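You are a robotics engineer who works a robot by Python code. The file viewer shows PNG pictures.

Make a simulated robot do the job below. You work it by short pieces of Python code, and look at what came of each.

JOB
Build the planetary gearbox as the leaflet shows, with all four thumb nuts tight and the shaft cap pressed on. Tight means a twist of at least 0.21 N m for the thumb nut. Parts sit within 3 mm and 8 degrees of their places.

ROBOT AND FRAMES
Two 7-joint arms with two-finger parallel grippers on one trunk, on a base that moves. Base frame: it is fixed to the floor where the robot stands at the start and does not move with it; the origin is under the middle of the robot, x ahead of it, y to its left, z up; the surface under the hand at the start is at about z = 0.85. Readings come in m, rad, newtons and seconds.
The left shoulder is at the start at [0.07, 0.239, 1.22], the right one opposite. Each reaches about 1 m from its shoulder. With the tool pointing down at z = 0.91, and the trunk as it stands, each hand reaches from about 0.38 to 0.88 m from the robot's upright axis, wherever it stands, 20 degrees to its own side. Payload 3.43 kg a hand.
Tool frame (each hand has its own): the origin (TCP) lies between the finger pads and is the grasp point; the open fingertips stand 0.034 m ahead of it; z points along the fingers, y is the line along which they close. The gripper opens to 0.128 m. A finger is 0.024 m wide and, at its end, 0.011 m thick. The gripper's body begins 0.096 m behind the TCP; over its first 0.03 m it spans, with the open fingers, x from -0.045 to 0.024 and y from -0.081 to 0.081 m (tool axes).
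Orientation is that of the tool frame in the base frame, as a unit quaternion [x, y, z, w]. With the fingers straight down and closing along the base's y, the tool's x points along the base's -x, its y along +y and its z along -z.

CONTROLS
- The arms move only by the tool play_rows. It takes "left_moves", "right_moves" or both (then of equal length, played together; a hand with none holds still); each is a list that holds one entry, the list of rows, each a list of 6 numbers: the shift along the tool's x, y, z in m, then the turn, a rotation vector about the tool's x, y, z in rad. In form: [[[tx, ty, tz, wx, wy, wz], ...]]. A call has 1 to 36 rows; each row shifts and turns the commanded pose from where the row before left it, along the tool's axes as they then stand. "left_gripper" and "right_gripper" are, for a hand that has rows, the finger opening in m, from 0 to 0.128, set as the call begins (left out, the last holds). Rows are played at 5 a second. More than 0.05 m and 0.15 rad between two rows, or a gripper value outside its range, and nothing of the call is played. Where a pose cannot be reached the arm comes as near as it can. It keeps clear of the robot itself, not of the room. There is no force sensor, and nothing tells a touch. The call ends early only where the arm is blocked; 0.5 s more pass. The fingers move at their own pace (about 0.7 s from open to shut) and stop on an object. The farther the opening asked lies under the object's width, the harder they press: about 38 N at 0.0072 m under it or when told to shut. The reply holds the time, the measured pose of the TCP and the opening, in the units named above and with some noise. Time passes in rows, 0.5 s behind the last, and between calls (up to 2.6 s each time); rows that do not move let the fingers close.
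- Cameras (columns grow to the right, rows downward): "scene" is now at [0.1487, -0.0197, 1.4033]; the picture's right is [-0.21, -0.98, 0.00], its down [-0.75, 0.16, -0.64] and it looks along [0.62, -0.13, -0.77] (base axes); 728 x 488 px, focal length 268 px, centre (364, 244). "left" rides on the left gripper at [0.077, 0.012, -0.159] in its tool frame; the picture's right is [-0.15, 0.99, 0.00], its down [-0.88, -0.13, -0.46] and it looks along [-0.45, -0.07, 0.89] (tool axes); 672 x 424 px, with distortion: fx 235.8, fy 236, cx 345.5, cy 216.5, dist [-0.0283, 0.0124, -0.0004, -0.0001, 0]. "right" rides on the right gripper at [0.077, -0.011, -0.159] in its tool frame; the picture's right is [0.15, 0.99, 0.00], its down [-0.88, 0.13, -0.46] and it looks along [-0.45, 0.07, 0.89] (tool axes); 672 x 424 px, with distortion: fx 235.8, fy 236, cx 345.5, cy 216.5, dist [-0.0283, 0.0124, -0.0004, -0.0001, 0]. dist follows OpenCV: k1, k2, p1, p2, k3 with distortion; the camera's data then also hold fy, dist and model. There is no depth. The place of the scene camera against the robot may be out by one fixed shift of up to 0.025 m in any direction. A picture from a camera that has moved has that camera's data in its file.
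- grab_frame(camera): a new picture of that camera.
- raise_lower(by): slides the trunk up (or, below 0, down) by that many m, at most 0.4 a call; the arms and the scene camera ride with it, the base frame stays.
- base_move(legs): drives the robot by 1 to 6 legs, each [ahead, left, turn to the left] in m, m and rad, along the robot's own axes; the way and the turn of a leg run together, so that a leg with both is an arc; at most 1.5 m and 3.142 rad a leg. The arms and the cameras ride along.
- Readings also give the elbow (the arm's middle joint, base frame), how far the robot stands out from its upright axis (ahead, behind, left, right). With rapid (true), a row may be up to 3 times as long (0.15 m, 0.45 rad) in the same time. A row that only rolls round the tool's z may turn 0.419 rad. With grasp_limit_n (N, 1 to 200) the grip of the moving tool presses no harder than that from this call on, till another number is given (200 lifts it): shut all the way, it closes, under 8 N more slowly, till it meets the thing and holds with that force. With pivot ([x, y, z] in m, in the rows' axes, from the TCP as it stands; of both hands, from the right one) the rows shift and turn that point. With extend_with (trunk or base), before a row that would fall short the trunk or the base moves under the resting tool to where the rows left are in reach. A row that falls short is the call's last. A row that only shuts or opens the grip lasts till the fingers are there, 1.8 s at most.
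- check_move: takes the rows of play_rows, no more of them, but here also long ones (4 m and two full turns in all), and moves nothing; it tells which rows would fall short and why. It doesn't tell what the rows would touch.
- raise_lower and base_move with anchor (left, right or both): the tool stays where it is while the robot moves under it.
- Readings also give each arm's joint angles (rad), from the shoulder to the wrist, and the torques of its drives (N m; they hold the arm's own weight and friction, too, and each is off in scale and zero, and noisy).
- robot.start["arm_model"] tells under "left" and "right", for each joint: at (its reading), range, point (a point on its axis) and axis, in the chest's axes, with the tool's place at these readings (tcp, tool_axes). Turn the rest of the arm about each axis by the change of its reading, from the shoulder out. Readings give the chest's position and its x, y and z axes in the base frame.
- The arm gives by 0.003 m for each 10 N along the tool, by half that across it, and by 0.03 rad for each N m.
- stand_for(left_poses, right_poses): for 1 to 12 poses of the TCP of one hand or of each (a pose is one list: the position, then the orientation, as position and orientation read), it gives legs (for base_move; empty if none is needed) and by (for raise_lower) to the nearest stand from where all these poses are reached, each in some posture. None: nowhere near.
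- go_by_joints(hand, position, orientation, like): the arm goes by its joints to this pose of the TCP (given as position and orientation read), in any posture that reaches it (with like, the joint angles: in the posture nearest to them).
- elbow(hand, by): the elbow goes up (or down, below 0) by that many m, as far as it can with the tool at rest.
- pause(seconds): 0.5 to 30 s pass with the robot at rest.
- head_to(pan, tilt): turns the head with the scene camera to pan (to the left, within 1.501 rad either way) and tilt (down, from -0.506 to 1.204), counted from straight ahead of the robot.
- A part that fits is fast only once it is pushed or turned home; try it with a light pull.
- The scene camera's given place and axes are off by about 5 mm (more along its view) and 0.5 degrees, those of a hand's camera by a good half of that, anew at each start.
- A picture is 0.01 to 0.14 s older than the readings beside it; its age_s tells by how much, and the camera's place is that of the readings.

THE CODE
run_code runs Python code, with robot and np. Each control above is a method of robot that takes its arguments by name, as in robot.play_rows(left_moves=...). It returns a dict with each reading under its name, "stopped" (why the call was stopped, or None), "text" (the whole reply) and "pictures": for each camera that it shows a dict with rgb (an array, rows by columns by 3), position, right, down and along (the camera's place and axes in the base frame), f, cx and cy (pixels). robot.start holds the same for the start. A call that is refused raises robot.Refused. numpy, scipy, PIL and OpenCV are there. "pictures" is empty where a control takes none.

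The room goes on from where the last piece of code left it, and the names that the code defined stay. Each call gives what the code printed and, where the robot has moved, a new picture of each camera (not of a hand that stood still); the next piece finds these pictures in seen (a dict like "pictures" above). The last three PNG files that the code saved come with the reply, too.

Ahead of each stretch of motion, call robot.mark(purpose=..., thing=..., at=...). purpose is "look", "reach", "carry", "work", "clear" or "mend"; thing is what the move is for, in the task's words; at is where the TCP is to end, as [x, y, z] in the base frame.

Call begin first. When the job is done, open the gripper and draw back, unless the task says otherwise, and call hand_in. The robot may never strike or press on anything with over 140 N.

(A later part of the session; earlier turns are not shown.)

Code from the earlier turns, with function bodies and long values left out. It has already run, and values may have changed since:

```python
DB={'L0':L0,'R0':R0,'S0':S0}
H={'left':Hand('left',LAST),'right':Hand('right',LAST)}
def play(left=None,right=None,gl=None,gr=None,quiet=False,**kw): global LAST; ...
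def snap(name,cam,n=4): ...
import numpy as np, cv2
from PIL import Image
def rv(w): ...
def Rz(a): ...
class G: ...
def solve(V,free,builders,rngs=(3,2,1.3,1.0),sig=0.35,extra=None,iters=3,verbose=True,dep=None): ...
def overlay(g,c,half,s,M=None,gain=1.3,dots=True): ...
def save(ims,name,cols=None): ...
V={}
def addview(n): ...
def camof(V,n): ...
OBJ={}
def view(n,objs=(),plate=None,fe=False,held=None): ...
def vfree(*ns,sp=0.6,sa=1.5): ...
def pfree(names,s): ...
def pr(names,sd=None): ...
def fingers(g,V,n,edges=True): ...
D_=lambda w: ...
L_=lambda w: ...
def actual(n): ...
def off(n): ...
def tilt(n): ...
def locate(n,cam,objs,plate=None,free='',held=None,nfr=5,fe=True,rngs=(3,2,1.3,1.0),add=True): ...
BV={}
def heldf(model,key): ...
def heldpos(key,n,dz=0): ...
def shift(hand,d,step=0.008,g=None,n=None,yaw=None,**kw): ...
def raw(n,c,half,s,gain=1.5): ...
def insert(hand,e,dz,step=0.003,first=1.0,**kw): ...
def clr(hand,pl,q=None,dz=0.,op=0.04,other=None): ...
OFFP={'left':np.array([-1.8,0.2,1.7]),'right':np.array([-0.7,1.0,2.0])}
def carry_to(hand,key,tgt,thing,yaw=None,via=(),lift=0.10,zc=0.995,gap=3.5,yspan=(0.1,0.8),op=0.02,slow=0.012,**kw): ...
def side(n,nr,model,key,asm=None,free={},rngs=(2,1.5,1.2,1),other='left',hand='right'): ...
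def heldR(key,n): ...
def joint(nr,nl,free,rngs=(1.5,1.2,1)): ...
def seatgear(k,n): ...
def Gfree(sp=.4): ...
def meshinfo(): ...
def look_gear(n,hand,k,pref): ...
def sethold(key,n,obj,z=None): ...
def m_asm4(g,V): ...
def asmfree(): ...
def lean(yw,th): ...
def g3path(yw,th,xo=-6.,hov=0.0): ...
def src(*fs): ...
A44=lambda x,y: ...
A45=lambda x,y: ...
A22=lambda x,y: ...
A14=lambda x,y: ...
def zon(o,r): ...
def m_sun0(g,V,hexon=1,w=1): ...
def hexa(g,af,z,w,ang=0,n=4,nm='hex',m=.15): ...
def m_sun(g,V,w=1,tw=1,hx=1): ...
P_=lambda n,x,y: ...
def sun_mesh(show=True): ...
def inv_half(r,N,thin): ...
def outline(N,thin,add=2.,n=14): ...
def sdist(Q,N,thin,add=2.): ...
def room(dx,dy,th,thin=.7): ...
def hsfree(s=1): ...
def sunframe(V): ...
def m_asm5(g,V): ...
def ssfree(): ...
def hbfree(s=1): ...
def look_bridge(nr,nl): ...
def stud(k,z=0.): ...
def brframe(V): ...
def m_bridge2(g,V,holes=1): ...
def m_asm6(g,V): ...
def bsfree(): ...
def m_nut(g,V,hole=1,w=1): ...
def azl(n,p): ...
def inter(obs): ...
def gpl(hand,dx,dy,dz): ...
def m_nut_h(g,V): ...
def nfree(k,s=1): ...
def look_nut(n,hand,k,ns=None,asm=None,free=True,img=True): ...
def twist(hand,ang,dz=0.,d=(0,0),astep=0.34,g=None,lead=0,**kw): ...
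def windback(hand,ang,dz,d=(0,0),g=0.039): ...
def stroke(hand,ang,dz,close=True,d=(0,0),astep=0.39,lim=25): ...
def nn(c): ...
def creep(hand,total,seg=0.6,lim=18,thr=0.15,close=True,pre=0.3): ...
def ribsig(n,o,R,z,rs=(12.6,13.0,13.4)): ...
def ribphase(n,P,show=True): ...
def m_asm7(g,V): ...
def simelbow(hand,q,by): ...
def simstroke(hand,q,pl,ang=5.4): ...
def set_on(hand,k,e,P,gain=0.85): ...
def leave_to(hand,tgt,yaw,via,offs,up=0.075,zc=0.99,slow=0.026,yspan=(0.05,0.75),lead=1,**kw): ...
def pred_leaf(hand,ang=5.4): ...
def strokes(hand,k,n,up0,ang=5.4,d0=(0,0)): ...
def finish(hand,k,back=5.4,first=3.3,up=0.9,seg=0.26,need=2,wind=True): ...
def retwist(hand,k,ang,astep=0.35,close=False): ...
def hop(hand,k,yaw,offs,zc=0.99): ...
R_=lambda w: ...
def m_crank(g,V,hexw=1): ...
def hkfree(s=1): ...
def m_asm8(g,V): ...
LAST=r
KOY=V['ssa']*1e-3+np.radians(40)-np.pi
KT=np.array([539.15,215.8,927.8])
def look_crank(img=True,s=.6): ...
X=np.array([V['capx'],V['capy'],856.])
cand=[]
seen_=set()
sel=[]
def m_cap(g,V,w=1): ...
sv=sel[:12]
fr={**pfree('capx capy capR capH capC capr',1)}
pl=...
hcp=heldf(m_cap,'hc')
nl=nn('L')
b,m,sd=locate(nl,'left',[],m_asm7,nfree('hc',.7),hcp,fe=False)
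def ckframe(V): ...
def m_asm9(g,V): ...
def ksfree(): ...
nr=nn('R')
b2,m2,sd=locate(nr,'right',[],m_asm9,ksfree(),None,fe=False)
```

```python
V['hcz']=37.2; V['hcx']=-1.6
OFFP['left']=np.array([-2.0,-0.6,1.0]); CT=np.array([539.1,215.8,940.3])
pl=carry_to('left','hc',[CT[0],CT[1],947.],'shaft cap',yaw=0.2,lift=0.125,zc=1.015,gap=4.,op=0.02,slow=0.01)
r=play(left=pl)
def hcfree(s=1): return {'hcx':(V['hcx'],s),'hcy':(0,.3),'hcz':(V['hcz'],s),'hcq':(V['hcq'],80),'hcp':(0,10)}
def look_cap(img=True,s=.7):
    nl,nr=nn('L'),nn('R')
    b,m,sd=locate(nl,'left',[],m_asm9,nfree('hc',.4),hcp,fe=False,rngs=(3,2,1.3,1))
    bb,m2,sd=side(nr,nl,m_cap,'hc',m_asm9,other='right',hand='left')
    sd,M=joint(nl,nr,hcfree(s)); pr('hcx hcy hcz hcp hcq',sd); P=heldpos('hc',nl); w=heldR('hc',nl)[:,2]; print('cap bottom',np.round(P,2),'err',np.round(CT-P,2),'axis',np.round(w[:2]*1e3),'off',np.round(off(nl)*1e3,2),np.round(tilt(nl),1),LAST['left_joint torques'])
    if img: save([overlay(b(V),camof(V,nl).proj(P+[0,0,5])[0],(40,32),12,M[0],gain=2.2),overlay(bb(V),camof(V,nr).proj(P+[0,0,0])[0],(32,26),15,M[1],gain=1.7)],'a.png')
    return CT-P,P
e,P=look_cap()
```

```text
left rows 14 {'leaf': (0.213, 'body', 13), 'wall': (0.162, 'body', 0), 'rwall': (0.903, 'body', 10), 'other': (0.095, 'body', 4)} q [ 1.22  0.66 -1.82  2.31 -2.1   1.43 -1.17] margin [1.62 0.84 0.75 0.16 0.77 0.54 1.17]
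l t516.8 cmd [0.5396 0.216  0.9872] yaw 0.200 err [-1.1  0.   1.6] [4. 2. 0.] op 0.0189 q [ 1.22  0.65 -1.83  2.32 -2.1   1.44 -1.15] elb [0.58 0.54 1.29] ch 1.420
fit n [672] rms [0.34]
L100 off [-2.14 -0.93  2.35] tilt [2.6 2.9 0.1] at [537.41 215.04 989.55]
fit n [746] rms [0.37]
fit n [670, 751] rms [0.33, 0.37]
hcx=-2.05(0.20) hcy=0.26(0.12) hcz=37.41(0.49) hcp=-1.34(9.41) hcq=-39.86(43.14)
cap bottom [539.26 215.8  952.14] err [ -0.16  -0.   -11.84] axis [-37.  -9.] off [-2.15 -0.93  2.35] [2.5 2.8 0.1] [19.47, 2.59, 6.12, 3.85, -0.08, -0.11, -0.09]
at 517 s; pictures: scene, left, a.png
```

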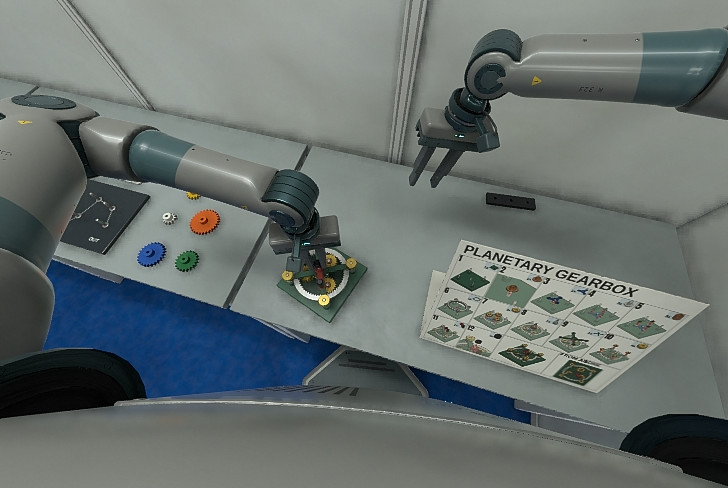

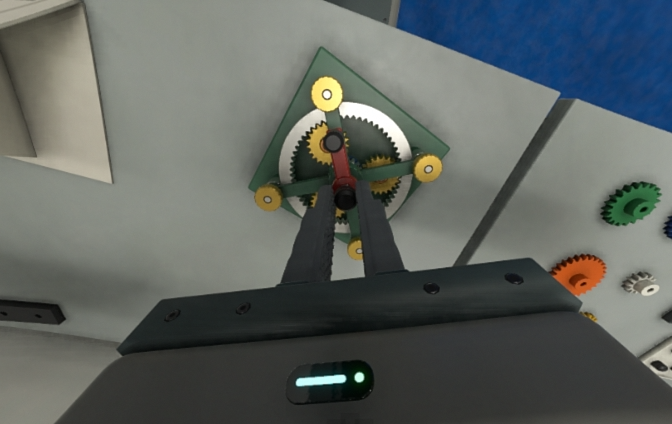

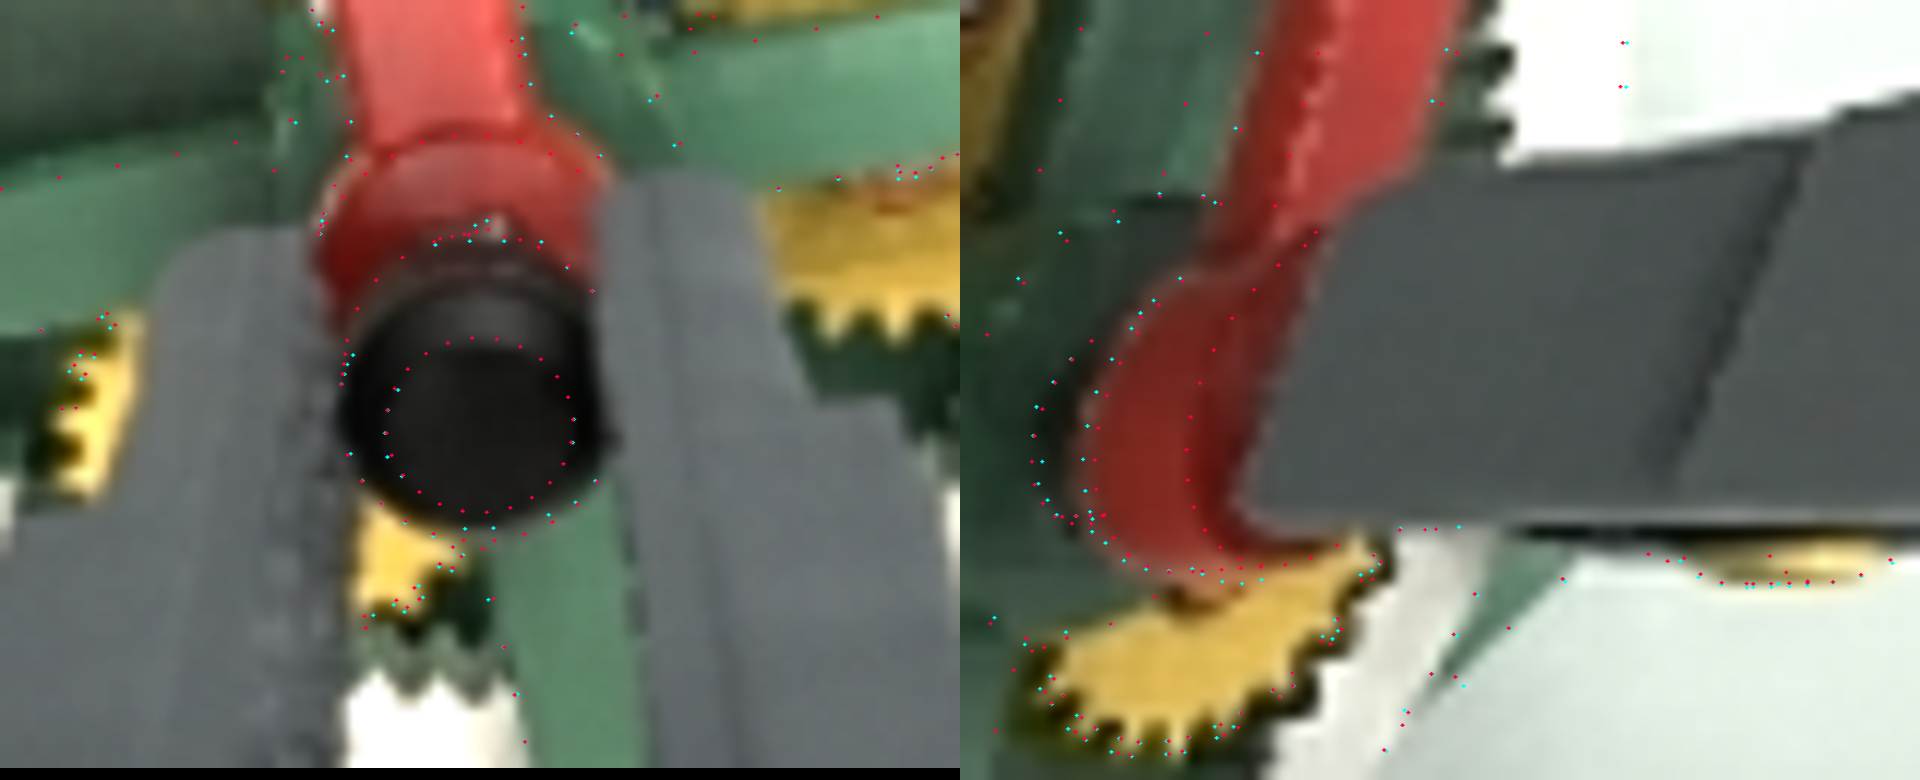

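```python
snap('L101','left',16); addview('L101')
for a in 'xyzabc': V['L101'+a]=V['L100'+a]
DB['L101']['T0']=DB['L100']['T0']
ims=[]; prof=[]
for n in ('L98','L99','L101'):
    im=np.asarray(DB[n]['rgb'],np.float32); c=(346,198); cr=im[c[1]-18:c[1]+18,c[0]-16:c[0]+16]; big=cv2.resize(cr,None,fx=20,fy=20,interpolation=cv2.INTER_CUBIC)
    ims.append(np.clip((np.clip(big,0,255)/255)**0.6*255*2.0-60,0,255).astype(np.uint8)); print(n,np.round(im[183:214,344:348].mean((1,2))).astype(int))
save(ims,'a.png')
```

```text
L98 [69 66 48 22 20 24 21 30 34 35 35 27 28 29 29 28 28 27 28 27 27 26 26 26 26 24 20 32 47 49 51]
L99 [67 64 49 21 19 28 21 23 30 30 29 24 22 21 21 21 20 20 19 18 15 15 15 15 15 14 14 35 44 46 48]
L101 [34 39 39 22 20 25 20 23 30 30 29 21 10  9 10 10 11 10 10 11 11 11 11 12 12 12 14 37 41 38 31]
at 517 s; pictures: a.png
```

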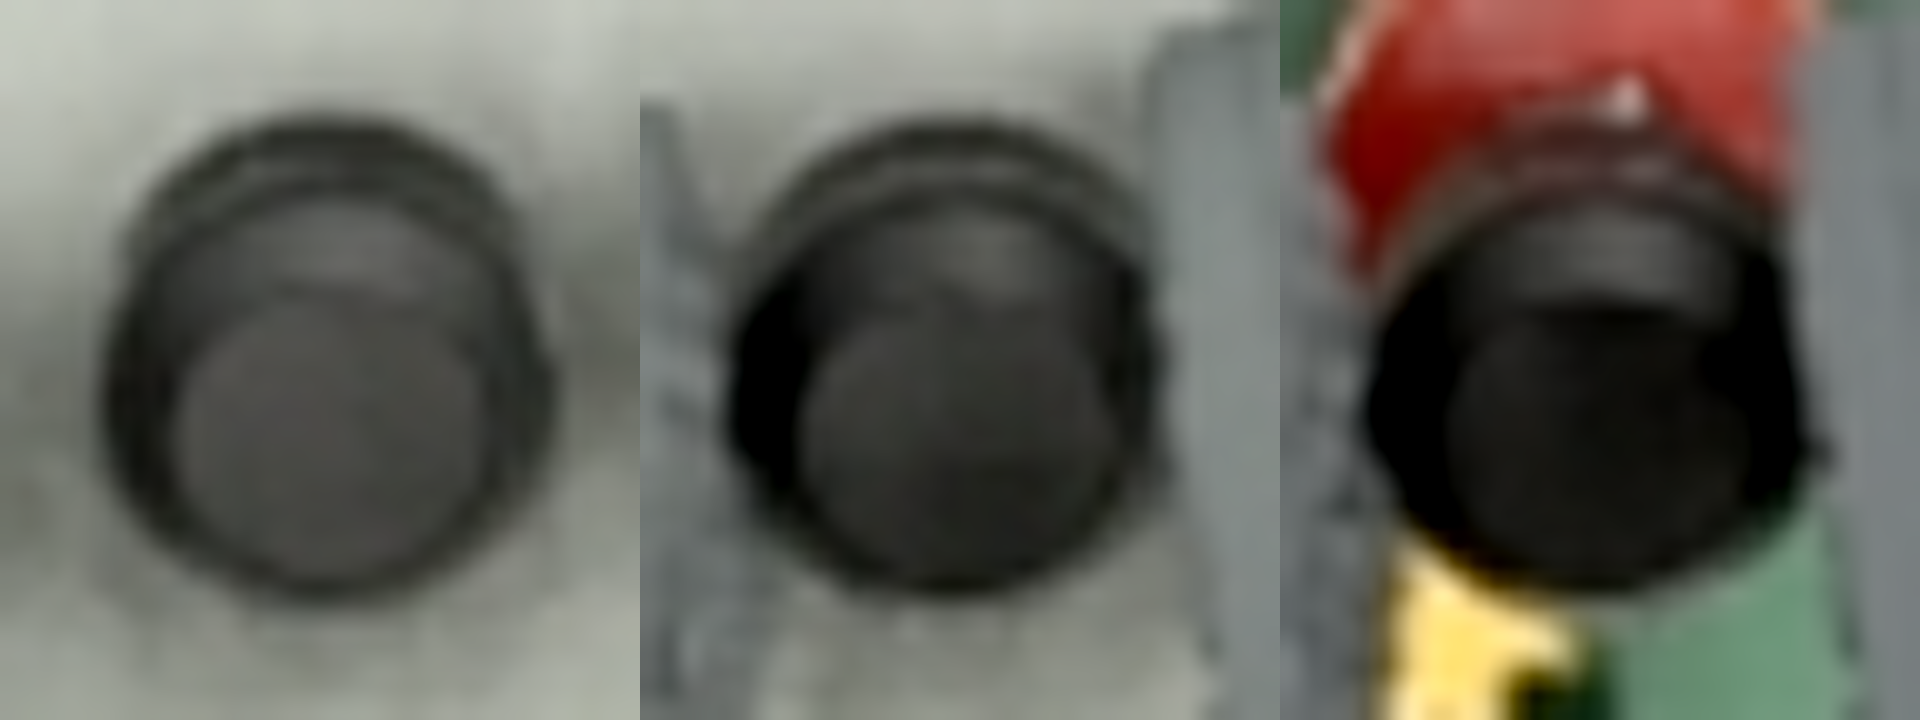

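```python
V['hcq']=0.; V['hcp']=0.; V['hcx']=-1.8; V['hcz']=37.3
def look_cap(img=True):
    nl=nn('L'); b,m,sd=locate(nl,'left',[],m_asm9,{'hcx':(-1.8,.1),'hcy':(0,.2),'hcz':(V['hcz'],1.5)},hcp,fe=False,rngs=(3,2,1.3,1))
    pr('hcx hcy hcz',sd); P=heldpos('hc',nl); print('cap bottom',np.round(P,2),'tcp z %.2f'%actual(nl)[0][2],LAST['left_joint torques'])
    if img:
        nr=nn('R'); snap(nr,'right',5); addview(nr); save([overlay(b(V),camof(V,nl).proj(P+[0,0,5])[0],(40,32),12,m,gain=2.2),raw(nr,camof(V,nr).proj(P)[0],(32,26),15,gain=1.7)],'a.png')
    return P
P=look_cap(False)
r=insert('left',[0.1,0.1],8.5,step=0.003,first=1.5); P=look_cap()
```

```text
fit n [664] rms [0.33]
L101 off [-2.15 -0.92  2.35] tilt [ 2.4  2.8 -0. ] at [537.4  215.06 989.55]
hcx=-1.82(0.10) hcy=0.16(0.10) hcz=37.60(0.37)
cap bottom [539.05 215.67 951.94] tcp z 989.55 [19.47, 2.59, 6.12, 3.85, -0.08, -0.11, -0.09]
l t518.0 cmd [0.5397 0.2161 0.9787] yaw 0.200 err [-0.8 -1.   0.8] [4. 2. 0.] op 0.0189 q [ 1.2   0.65 -1.83  2.31 -2.12  1.43 -1.16] elb [0.58 0.54 1.28] ch 1.420
fit n [658] rms [0.32]
L102 off [-1.9  -1.17  1.37] tilt [ 2.8  3.3 -0.1] at [537.76 214.9  980.07]
hcx=-1.83(0.10) hcy=0.16(0.10) hcz=37.51(0.36)
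cap bottom [539.39 215.53 942.56] tcp z 980.07 [19.21, 3.72, 5.88, 4.27, -0.13, -0.03, -0.02]
at 518 s; pictures: scene, left, a.png
```

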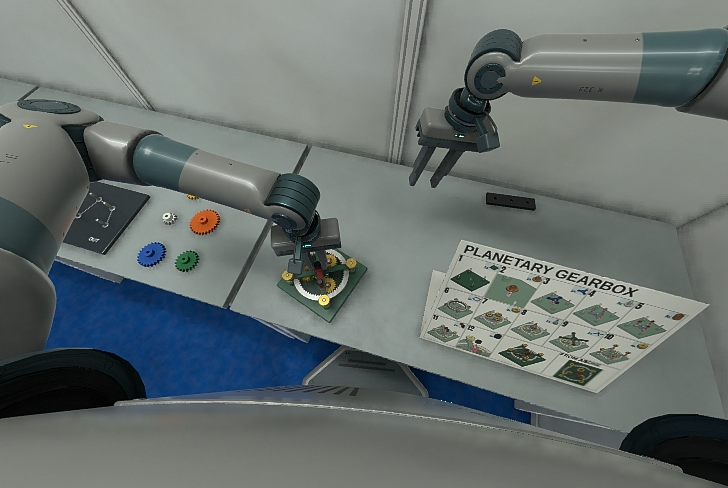

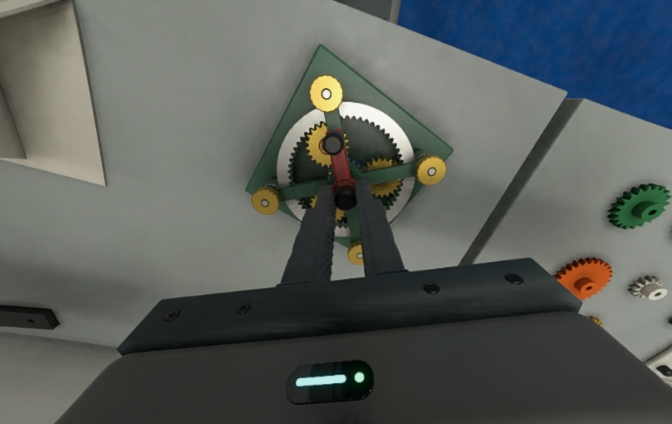

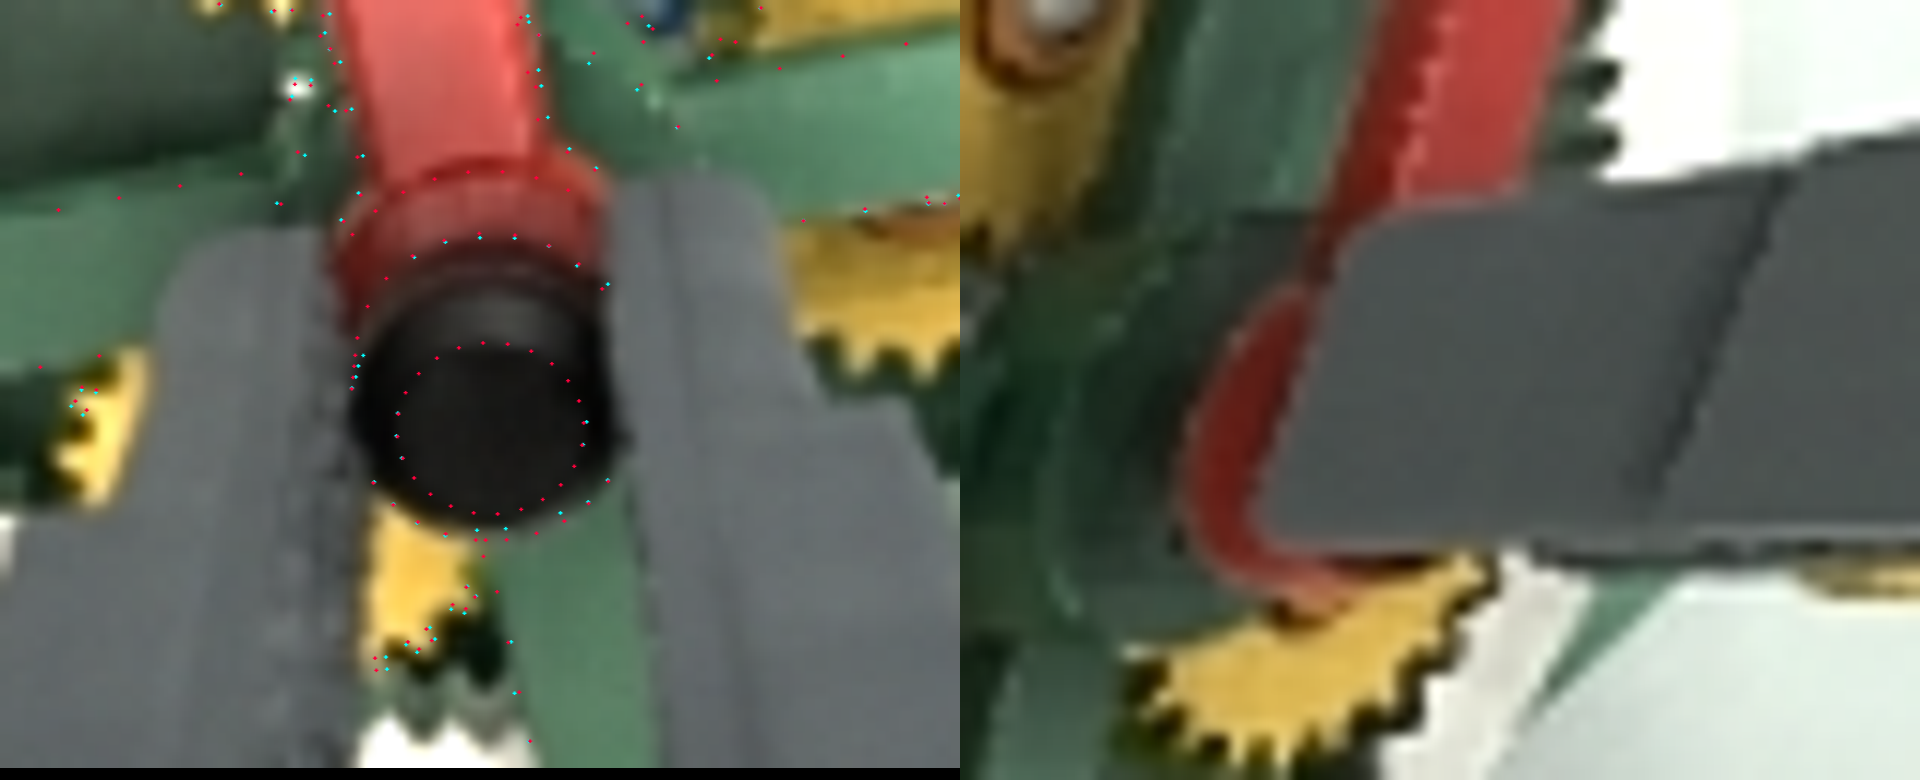

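```python
robot.mark(purpose='work',thing='shaft cap',at=list(H['left'].p+[0,0,-0.008]))
r=shift('left',[-0.1,0.1,-5.0],step=0.002); P=look_cap(False)
```

```text
l t519.2 cmd [0.5396 0.2162 0.9737] yaw 0.200 err [-3.3 -1.1  5. ] [4. 0. 0.] op 0.0189 q [ 1.2   0.65 -1.83  2.3  -2.12  1.43 -1.16] elb [0.58 0.54 1.28] ch 1.419
fit n [652] rms [0.32]
L103 off [-2.22 -1.17  4.88] tilt [ 2.6  0.3 -0.3] at [537.34 215.   978.58]
hcx=-1.82(0.10) hcy=0.11(0.10) hcz=37.50(0.36)
cap bottom [539.09 215.57 941.09] tcp z 978.58 [16.88, 3.13, 4.32, 2.41, -0.07, -0.43, -0.06]
at 519 s; pictures: scene
```

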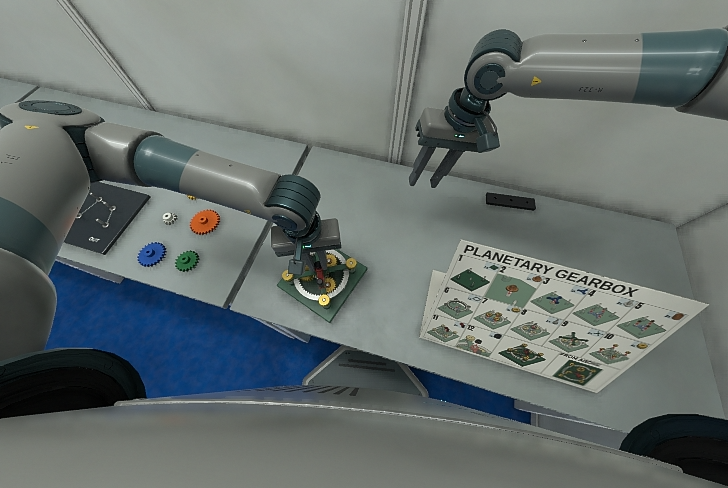

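```python
r=shift('left',[0,0,-5.0],step=0.0025); P=look_cap(True)
```

```text
l t520.0 cmd [0.5396 0.2162 0.9687] yaw 0.200 err [-3.2 -1.3  9.9] [ 6.  1. -2.] op 0.0189 q [ 1.2   0.65 -1.83  2.3  -2.12  1.43 -1.16] elb [0.58 0.54 1.28] ch 1.419
fit n [658] rms [0.32]
L104 off [-2.02 -1.36  9.85] tilt [ 3.8  1.6 -1.1] at [537.53 214.82 978.55]
hcx=-1.82(0.10) hcy=0.10(0.10) hcz=37.61(0.35)
cap bottom [539.24 215.41 940.94] tcp z 978.55 [12.79, 2.19, 2.23, 0.35, -0.66, -0.74, -0.01]
at 520 s; pictures: scene, a.png
```

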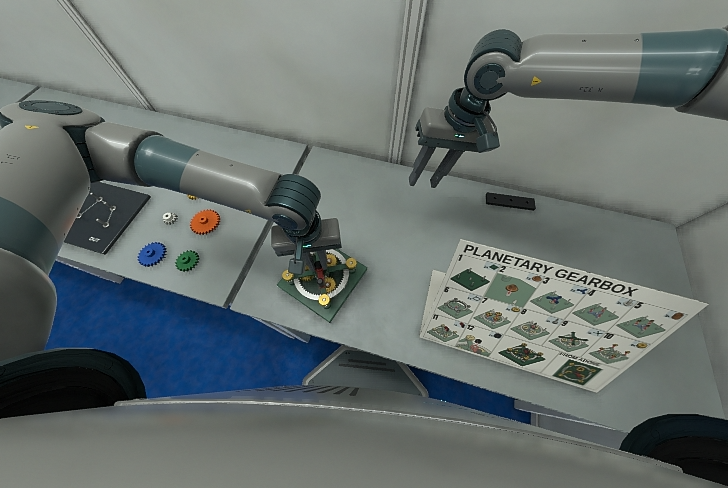

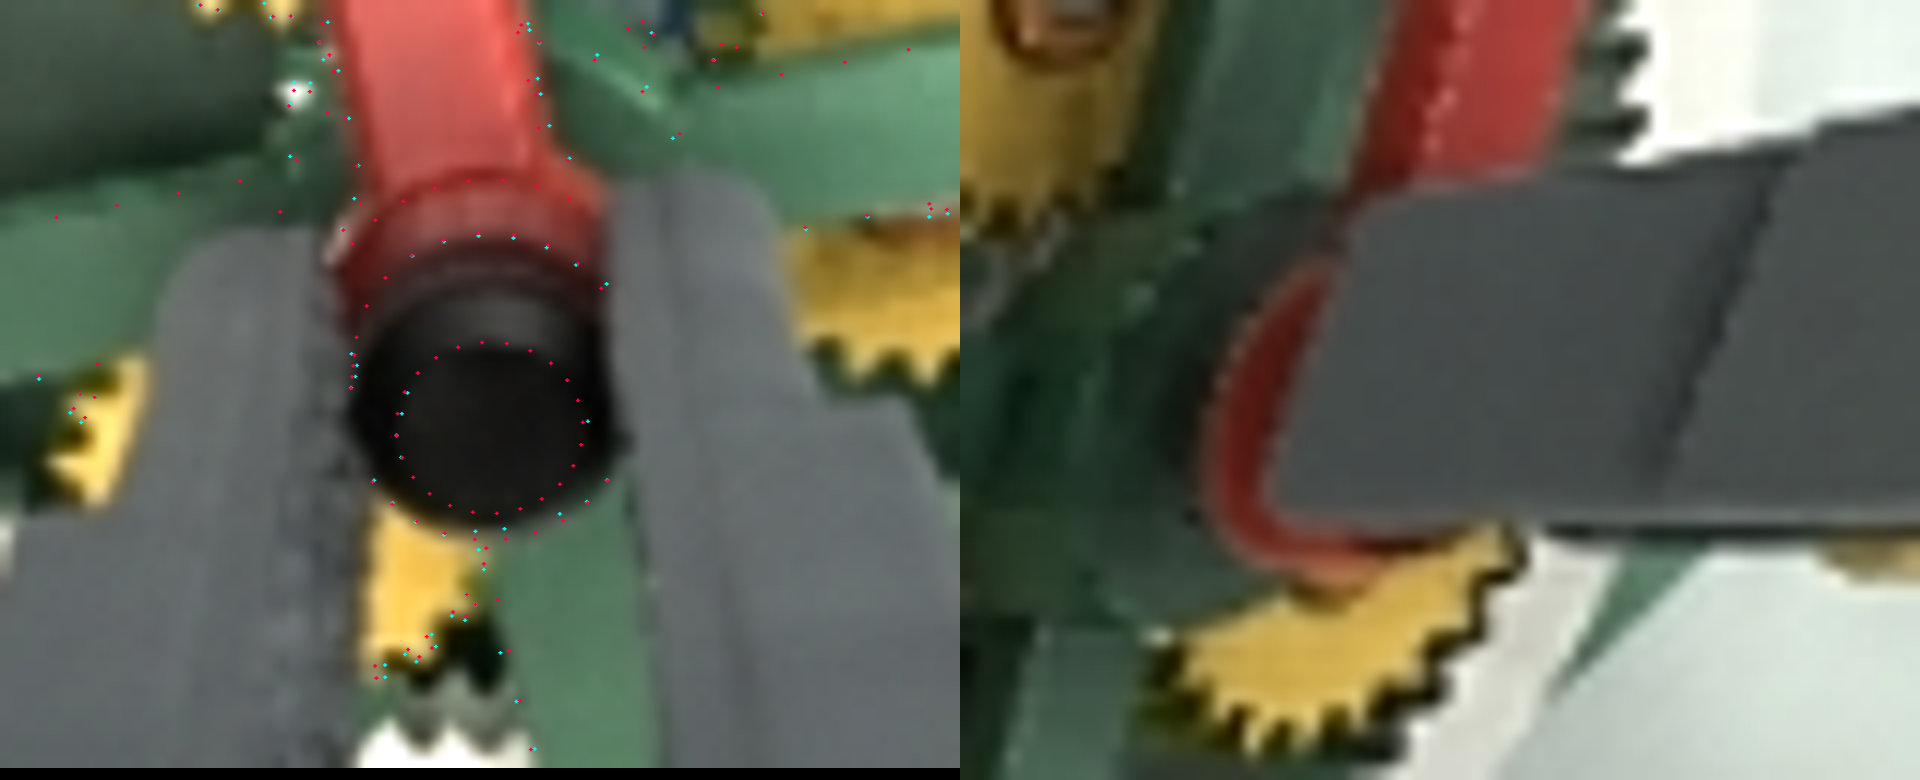

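```python
robot.mark(purpose='work',thing='shaft cap',at=[0.5396,0.2162,0.9775])
r=shift('left',[0,0,-5],n=3)
P=look_cap()
print(r['left_position'],r['left_opening'])
```

```text
l t520.9 cmd [0.5396 0.2162 0.9637] yaw 0.200 err [-0.8 -0.3 11.7] [ 2. -2. -6.] op 0.0192 q [ 1.19  0.65 -1.84  2.29 -2.13  1.42 -1.17] elb [0.58 0.54 1.28] ch 1.419
fit n [654] rms [0.31]
L105 off [-1.67 -1.3  10.83] tilt [ 1.9 -0.5 -3.1] at [537.88 214.87 974.53]
hcx=-1.84(0.10) hcy=-0.02(0.10) hcz=34.50(0.34)
cap bottom [539.7  215.28 940.03] tcp z 974.53 [12.55, 2.09, 1.33, -0.58, -0.82, -0.83, -0.02]
[0.5388, 0.2159, 0.9754] 0.0192
at 521 s; pictures: scene, left, a.png
```

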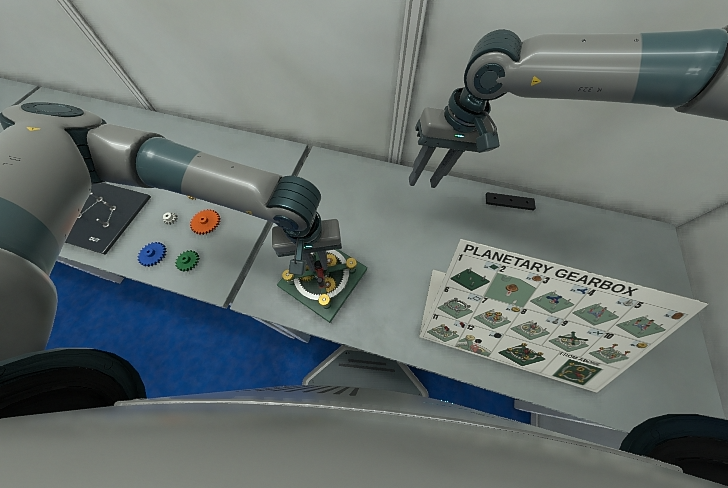

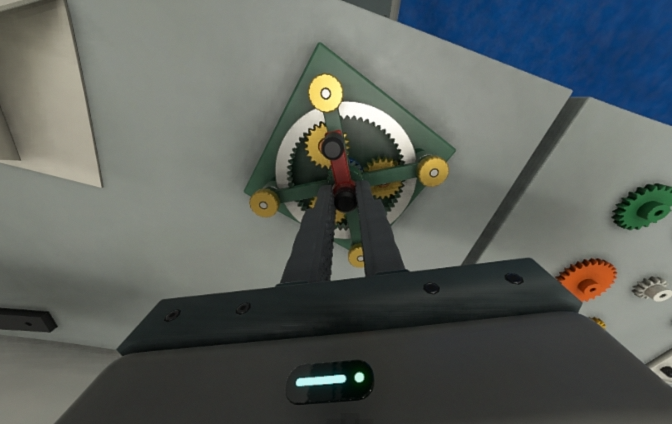

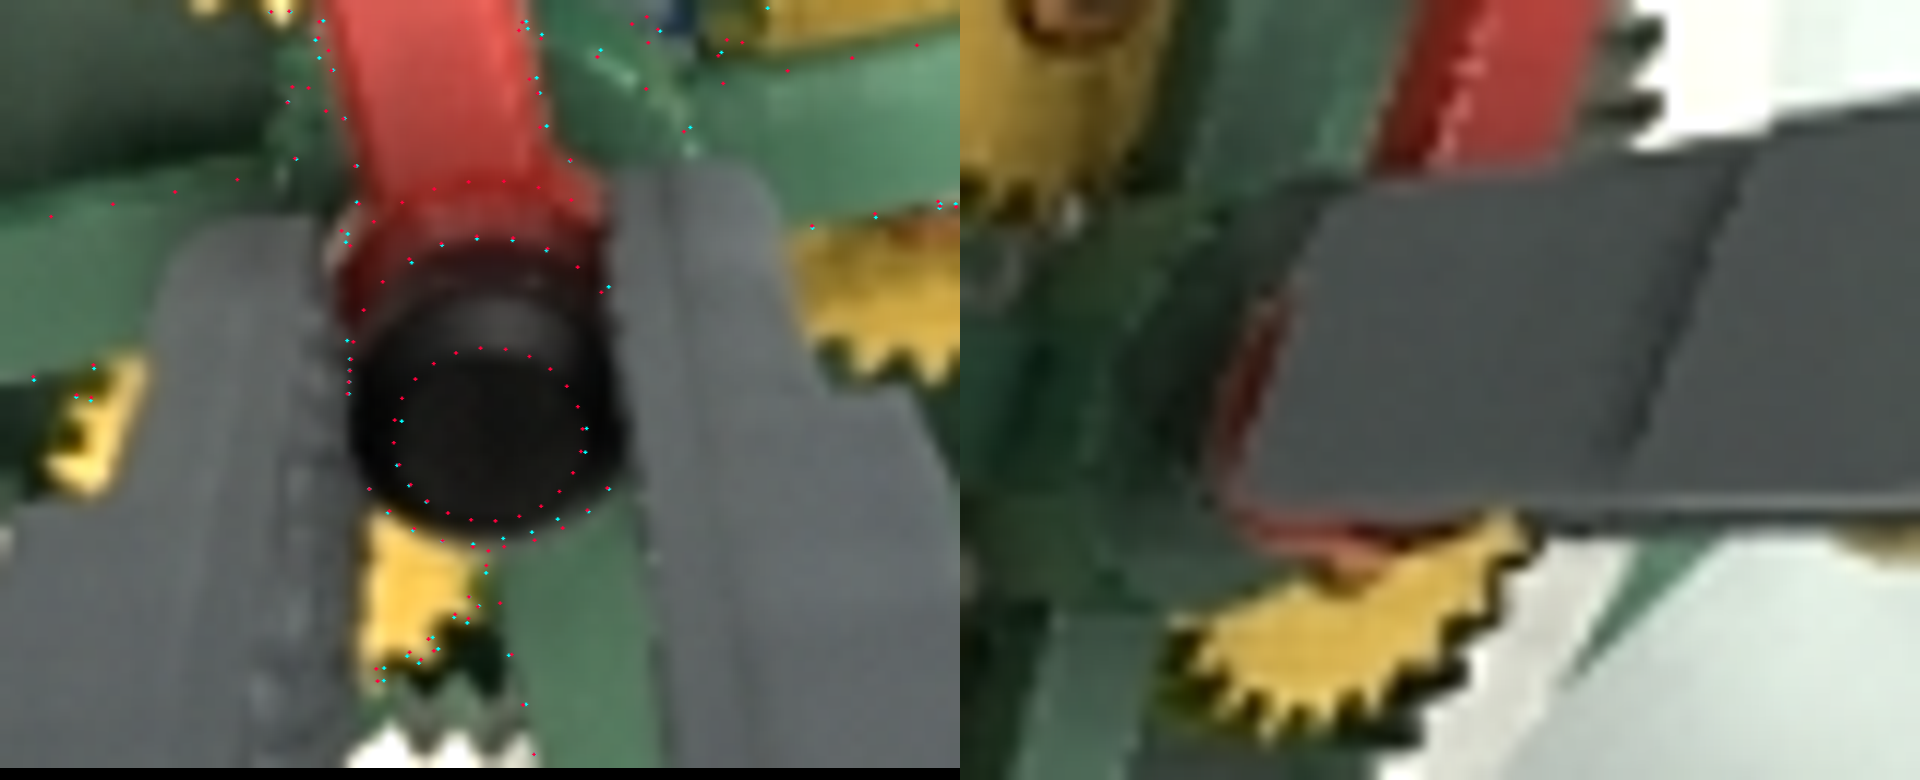

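```python
robot.mark(purpose='work',thing='shaft cap',at=[0.5396,0.2162,0.9760])
r=shift('left',[0,0,12.0],n=4)
P=look_cap()
print(r['left_position'],r['left_opening'])
```

```text
l t522.2 cmd [0.5396 0.2162 0.9757] yaw 0.200 err [-1.7 -0.6  0.2] [ 2.  0. -2.] op 0.0188 q [ 1.2   0.65 -1.83  2.3  -2.13  1.43 -1.16] elb [0.58 0.54 1.28] ch 1.419
fit n [647] rms [0.32]
L106 off [-1.85 -1.14 -0.19] tilt [ 2.3  0.9 -0.3] at [537.7  215.03 975.51]
hcx=-1.81(0.10) hcy=-0.02(0.13) hcz=34.18(0.34)
cap bottom [539.44 215.46 941.33] tcp z 975.51 [20.26, 3.38, 6.85, 5.64, 0.19, -0.16, 0.08]
[0.5379, 0.2156, 0.9759] 0.0188
at 522 s; pictures: scene, a.png
```

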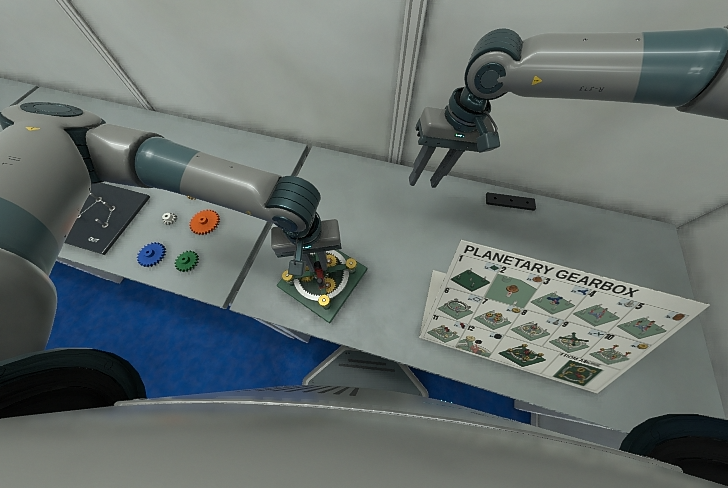

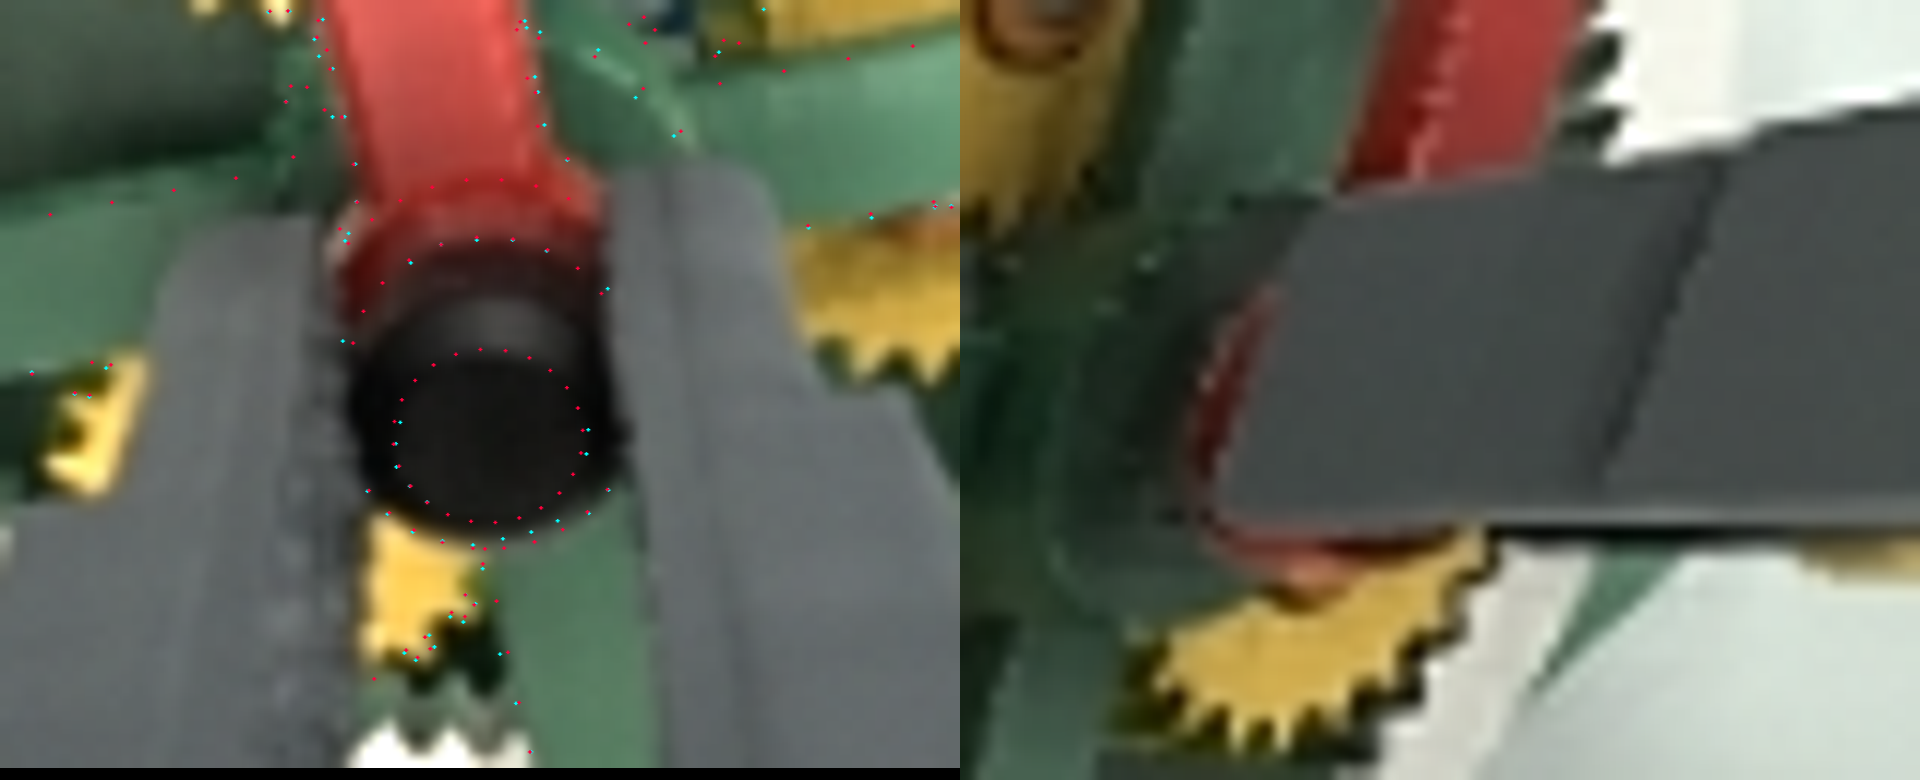

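```python
A=DB['R145']['rgb'].astype(np.float32); B=DB['R146']['rgb'].astype(np.float32)
cam=camof(V,'R146'); c=cam.proj(np.array([539.4,215.4,935.]))[0]; print(c)
x0,y0=int(c[0])-75,int(c[1])-75
def cr_(I): return cv2.resize(I[y0:y0+140,x0:x0+150],None,fx=4.2,fy=4.2,interpolation=cv2.INTER_CUBIC)
D=np.clip(128+3*(B-A),0,255)
im=np.hstack([np.clip(cr_(A)*1.5,0,255),np.clip(cr_(B)*1.5,0,255),cr_(D)]).clip(0,255).astype(np.uint8)
from PIL import Image
Image.fromarray(im).save('a.png'); print(im.shape)
for nm,P_ in dict(tip=[539.4,215.4,941],knob=[539.4+47*np.cos(np.radians(-166)),215.4+47*np.sin(np.radians(-166)),960]).items():
    P_=np.array(P_); print(nm,cam.proj(P_)[0],cam.proj(P_+[0,0,1])[0]-cam.proj(P_)[0])
```

```text
[528.7637  67.2378]
Traceback (most recent call last):
  File "code194", line 6, in <module>
    im=np.hstack([np.clip(cr_(A)*1.5,0,255),np.clip(cr_(B)*1.5,0,255),cr_(D)]).clip(0,255).astype(np.uint8)
                          ~~~^^^
  File "code194", line 4, in cr_
    def cr_(I): return cv2.resize(I[y0:y0+140,x0:x0+150],None,fx=4.2,fy=4.2,interpolation=cv2.INTER_CUBIC)
                       ~~~~~~~~~~^^^^^^^^^^^^^^^^^^^^^^^^^^^^^^^^^^^^^^^^^^^^^^^^^^^^^^^^^^^^^^^^^^^^^^^^^
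cv2.error: OpenCV(4.12.0) /io/opencv/modules/imgproc/src/resize.cpp:4208: error: (-215:Assertion failed) !ssize.empty() in function 'resize'
at 522 s; pictures: none, as the robot has not moved
```

```python
x0,y0=int(c[0])-75,0
D=np.clip(128+3*(B-A),0,255)
im=np.hstack([np.clip(cr_(A)*1.5,0,255),np.clip(cr_(B)*1.5,0,255),cr_(D)]).clip(0,255).astype(np.uint8)
from PIL import Image
Image.fromarray(im).save('a.png'); print(im.shape)
for nm,P_ in dict(tip=[539.4,215.4,941],knob=[539.4+47*np.cos(np.radians(-166)),215.4+47*np.sin(np.radians(-166)),960]).items():
    P_=np.array(P_); print(nm,cam.proj(P_)[0],cam.proj(P_+[0,0,1])[0]-cam.proj(P_)[0])
```

```text
(588, 1890, 3)
tip [532.6658  66.9869] [ 0.6633 -0.0429]
knob [564.2115  16.9821] [ 0.8876 -0.23  ]
at 522 s; pictures: a.png
```

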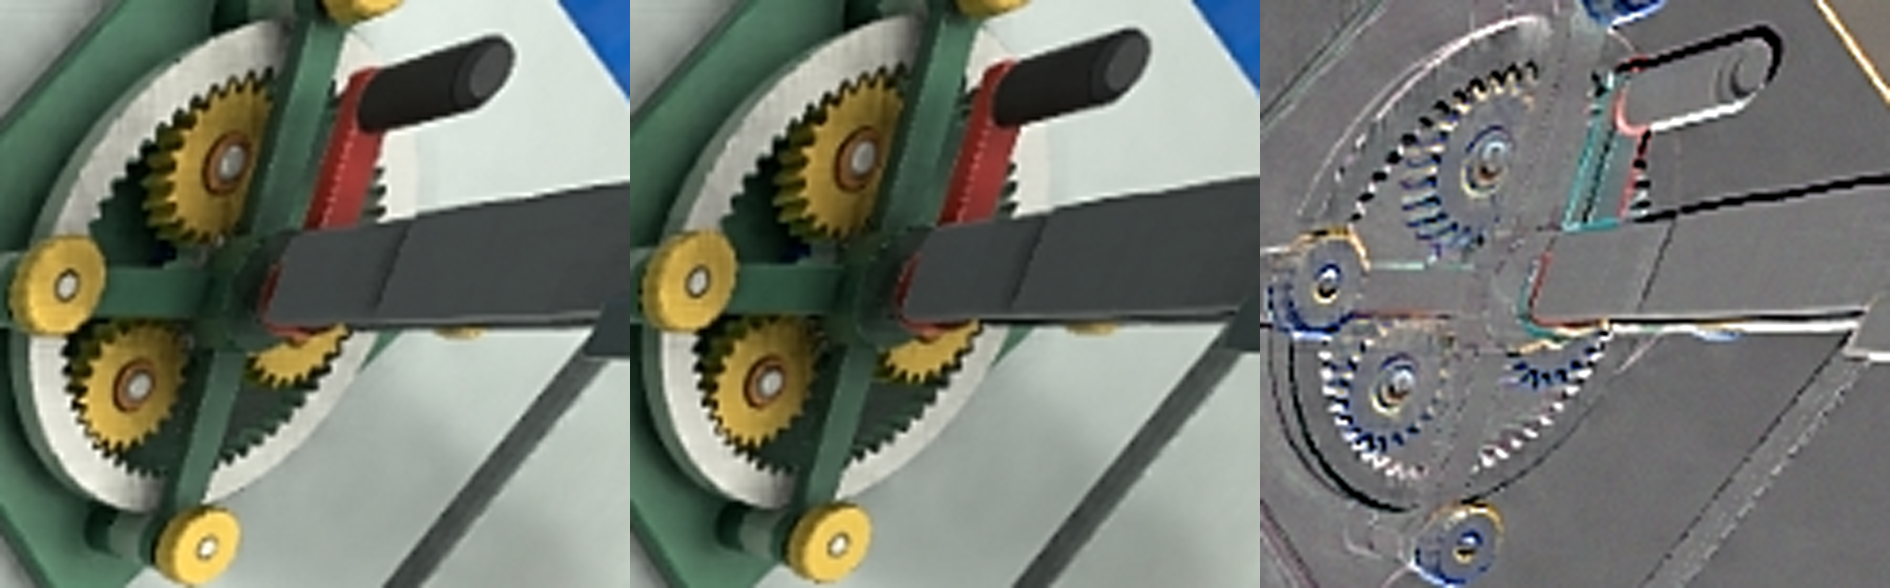

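```python
from scipy.optimize import least_squares as lsq
from scipy.ndimage import map_coordinates as mc, gaussian_filter as gfl
def lshift(A,B,cx,cy,hx,hy):
    ys,xs=np.mgrid[cy-hy:cy+hy+1,cx-hx:cx+hx+1].astype(float)
    a=[gfl(A[...,k],.6) for k in range(3)]; b=[gfl(B[...,k],.6) for k in range(3)]
    f=lambda d: np.concatenate([(mc(b[k],[ys+d[1],xs+d[0]],order=3,mode='nearest')*(1+d[2])-mc(a[k],[ys,xs],order=3,mode='nearest')).ravel() for k in range(3)])
    return np.round(lsq(f,[0,0,0],diff_step=None,x_scale=[1,1,.1]).x[:2],2)
for nm,(u,v,hx,hy) in dict(knobtop=(490,65,9,9),knobfoot=(368,100,6,8),planet=(228,162,9,9),planet2=(140,385,9,9),nut=(60,285,12,12),nut2=(200,545,10,9),finger=(390,260,6,6),ring=(40,420,8,8)).items():
    print(nm,lshift(A,B,x0+int(u/4.2),int(v/4.2),hx,hy))
print('L view fits')
for n_ in ['L104','L105','L106']:
    V2=dict(V); 
    sd,M=solve(V2,{**vfree(n_,sp=.8,sa=1.8),**ksfree(),'hcz':(V['hcz'],3)},[BV[n_]],rngs=(2,1.3,1))
    print(n_,{k:round(V2[k],2) for k in ['ksz','ksa','ksp','ksq','hcz']})
```

```text
knobtop [ 0. -0.]
knobfoot [0. 0.]
planet [0. 0.]
planet2 [0. 0.]
nut [0. 0.]
nut2 [0. 0.]
finger [0.8  0.51]
ring [0. 0.]
L view fits
fit n [675] rms [0.31]
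L104 {'ksz': 929.2, 'ksa': -2897.85, 'ksp': 21.86, 'ksq': -40.95, 'hcz': 37.67}
fit n [657] rms [0.3]
L105 {'ksz': 928.86, 'ksa': -2883.81, 'ksp': 50.44, 'ksq': -23.5, 'hcz': 34.29}
fit n [653] rms [0.32]
L106 {'ksz': 928.96, 'ksa': -2891.69, 'ksp': 56.0, 'ksq': -16.18, 'hcz': 34.17}
at 522 s; pictures: none, as the robot has not moved
```

```python
def lshift(A,B,cx,cy,hx,hy):
    A=A.astype(float);B=B.astype(float)
    ys,xs=np.mgrid[cy-hy:cy+hy+1,cx-hx:cx+hx+1].astype(float)
    sl=(slice(0,160),slice(420,640))
    a=[gfl(A[sl][...,k],.6) for k in range(3)]; b=[gfl(B[sl][...,k],.6) for k in range(3)]; xs=xs-420
    f=lambda d: np.concatenate([(mc(b[k],[ys+d[1],xs+d[0]],order=3,mode='nearest')*(1+d[2])-mc(a[k],[ys,xs],order=3,mode='nearest')).ravel() for k in range(3)])
    return np.round(lsq(f,[0.1,-0.1,0.0],jac='3-point').x[:2],2)
for nm,(u,v,hx,hy) in dict(knobtop=(490,65,9,9),knobfoot=(368,100,6,8),arm=(345,180,7,6),planet=(228,162,9,9),planet2=(140,385,9,9),nut=(60,285,12,12),nut2=(200,545,10,9),finger=(390,260,6,6),ring=(40,420,8,8),tableedge=(560,40,8,8),gap=(470,510,8,8)).items():
    print(nm,lshift(A,B,x0+int(u/4.2),int(v/4.2),hx,hy))
```

```text
knobtop [ 1.54 -1.7 ]
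knobfoot [ 1.24 -1.43]
arm [ 0.84 -0.8 ]
planet [ 0.33 -1.03]
planet2 [ 0.36 -0.82]
nut [ 0.35 -0.99]
nut2 [ 0.32 -0.73]
finger [0.91 0.62]
ring [ 0.23 -0.79]
tableedge [ 0.72 -0.35]
gap [-0.63  0.5 ]
at 522 s; pictures: none, as the robot has not moved
```

```python
r=shift('left',[0,0,2.0],n=1)
P=look_cap()
print(r['left_position'],r['left_opening'])
A=DB['R146']['rgb']; B=DB['R147']['rgb']
for nm,(u,v,hx,hy) in dict(knobtop=(490,65,9,9),knobfoot=(368,100,6,8),arm=(345,180,7,6),planet=(228,162,9,9),planet2=(140,385,9,9),nut=(60,285,12,12),nut2=(200,545,10,9),finger=(390,260,6,6),ring=(40,420,8,8),tableedge=(560,40,8,8),gap=(470,510,8,8)).items():
    print(nm,lshift(A,B,x0+int(u/4.2),int(v/4.2),hx,hy))
```

```text
l t522.6 cmd [0.5396 0.2162 0.9777] yaw 0.200 err [-1.8 -0.5 -1.7] [ 2.  0. -2.] op 0.0188 q [ 1.2   0.65 -1.83  2.31 -2.13  1.43 -1.16] elb [0.58 0.54 1.28] ch 1.419
fit n [654] rms [0.32]
L107 off [-1.95 -1.1  -1.61] tilt [ 2.1 -0.2 -0.2] at [537.6  215.08 976.09]
hcx=-1.80(0.10) hcy=-0.00(0.12) hcz=34.13(0.33)
cap bottom [539.38 215.5  941.96] tcp z 976.09 [20.56, 3.36, 7.41, 6.15, 0.41, 0.03, 0.05]
[0.5378, 0.2157, 0.976] 0.0188
knobtop [0.35 0.05]
knobfoot [0.22 0.09]
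arm [0.02 0.4 ]
planet [-0.19  0.23]
planet2 [-0.14  0.15]
nut [-0.15  0.25]
nut2 [-0.18  0.07]
finger [-0.03  0.89]
ring [-0.15  0.1 ]
tableedge [-0.09  0.32]
gap [-0.17  0.08]
at 523 s; pictures: scene, a.png
```

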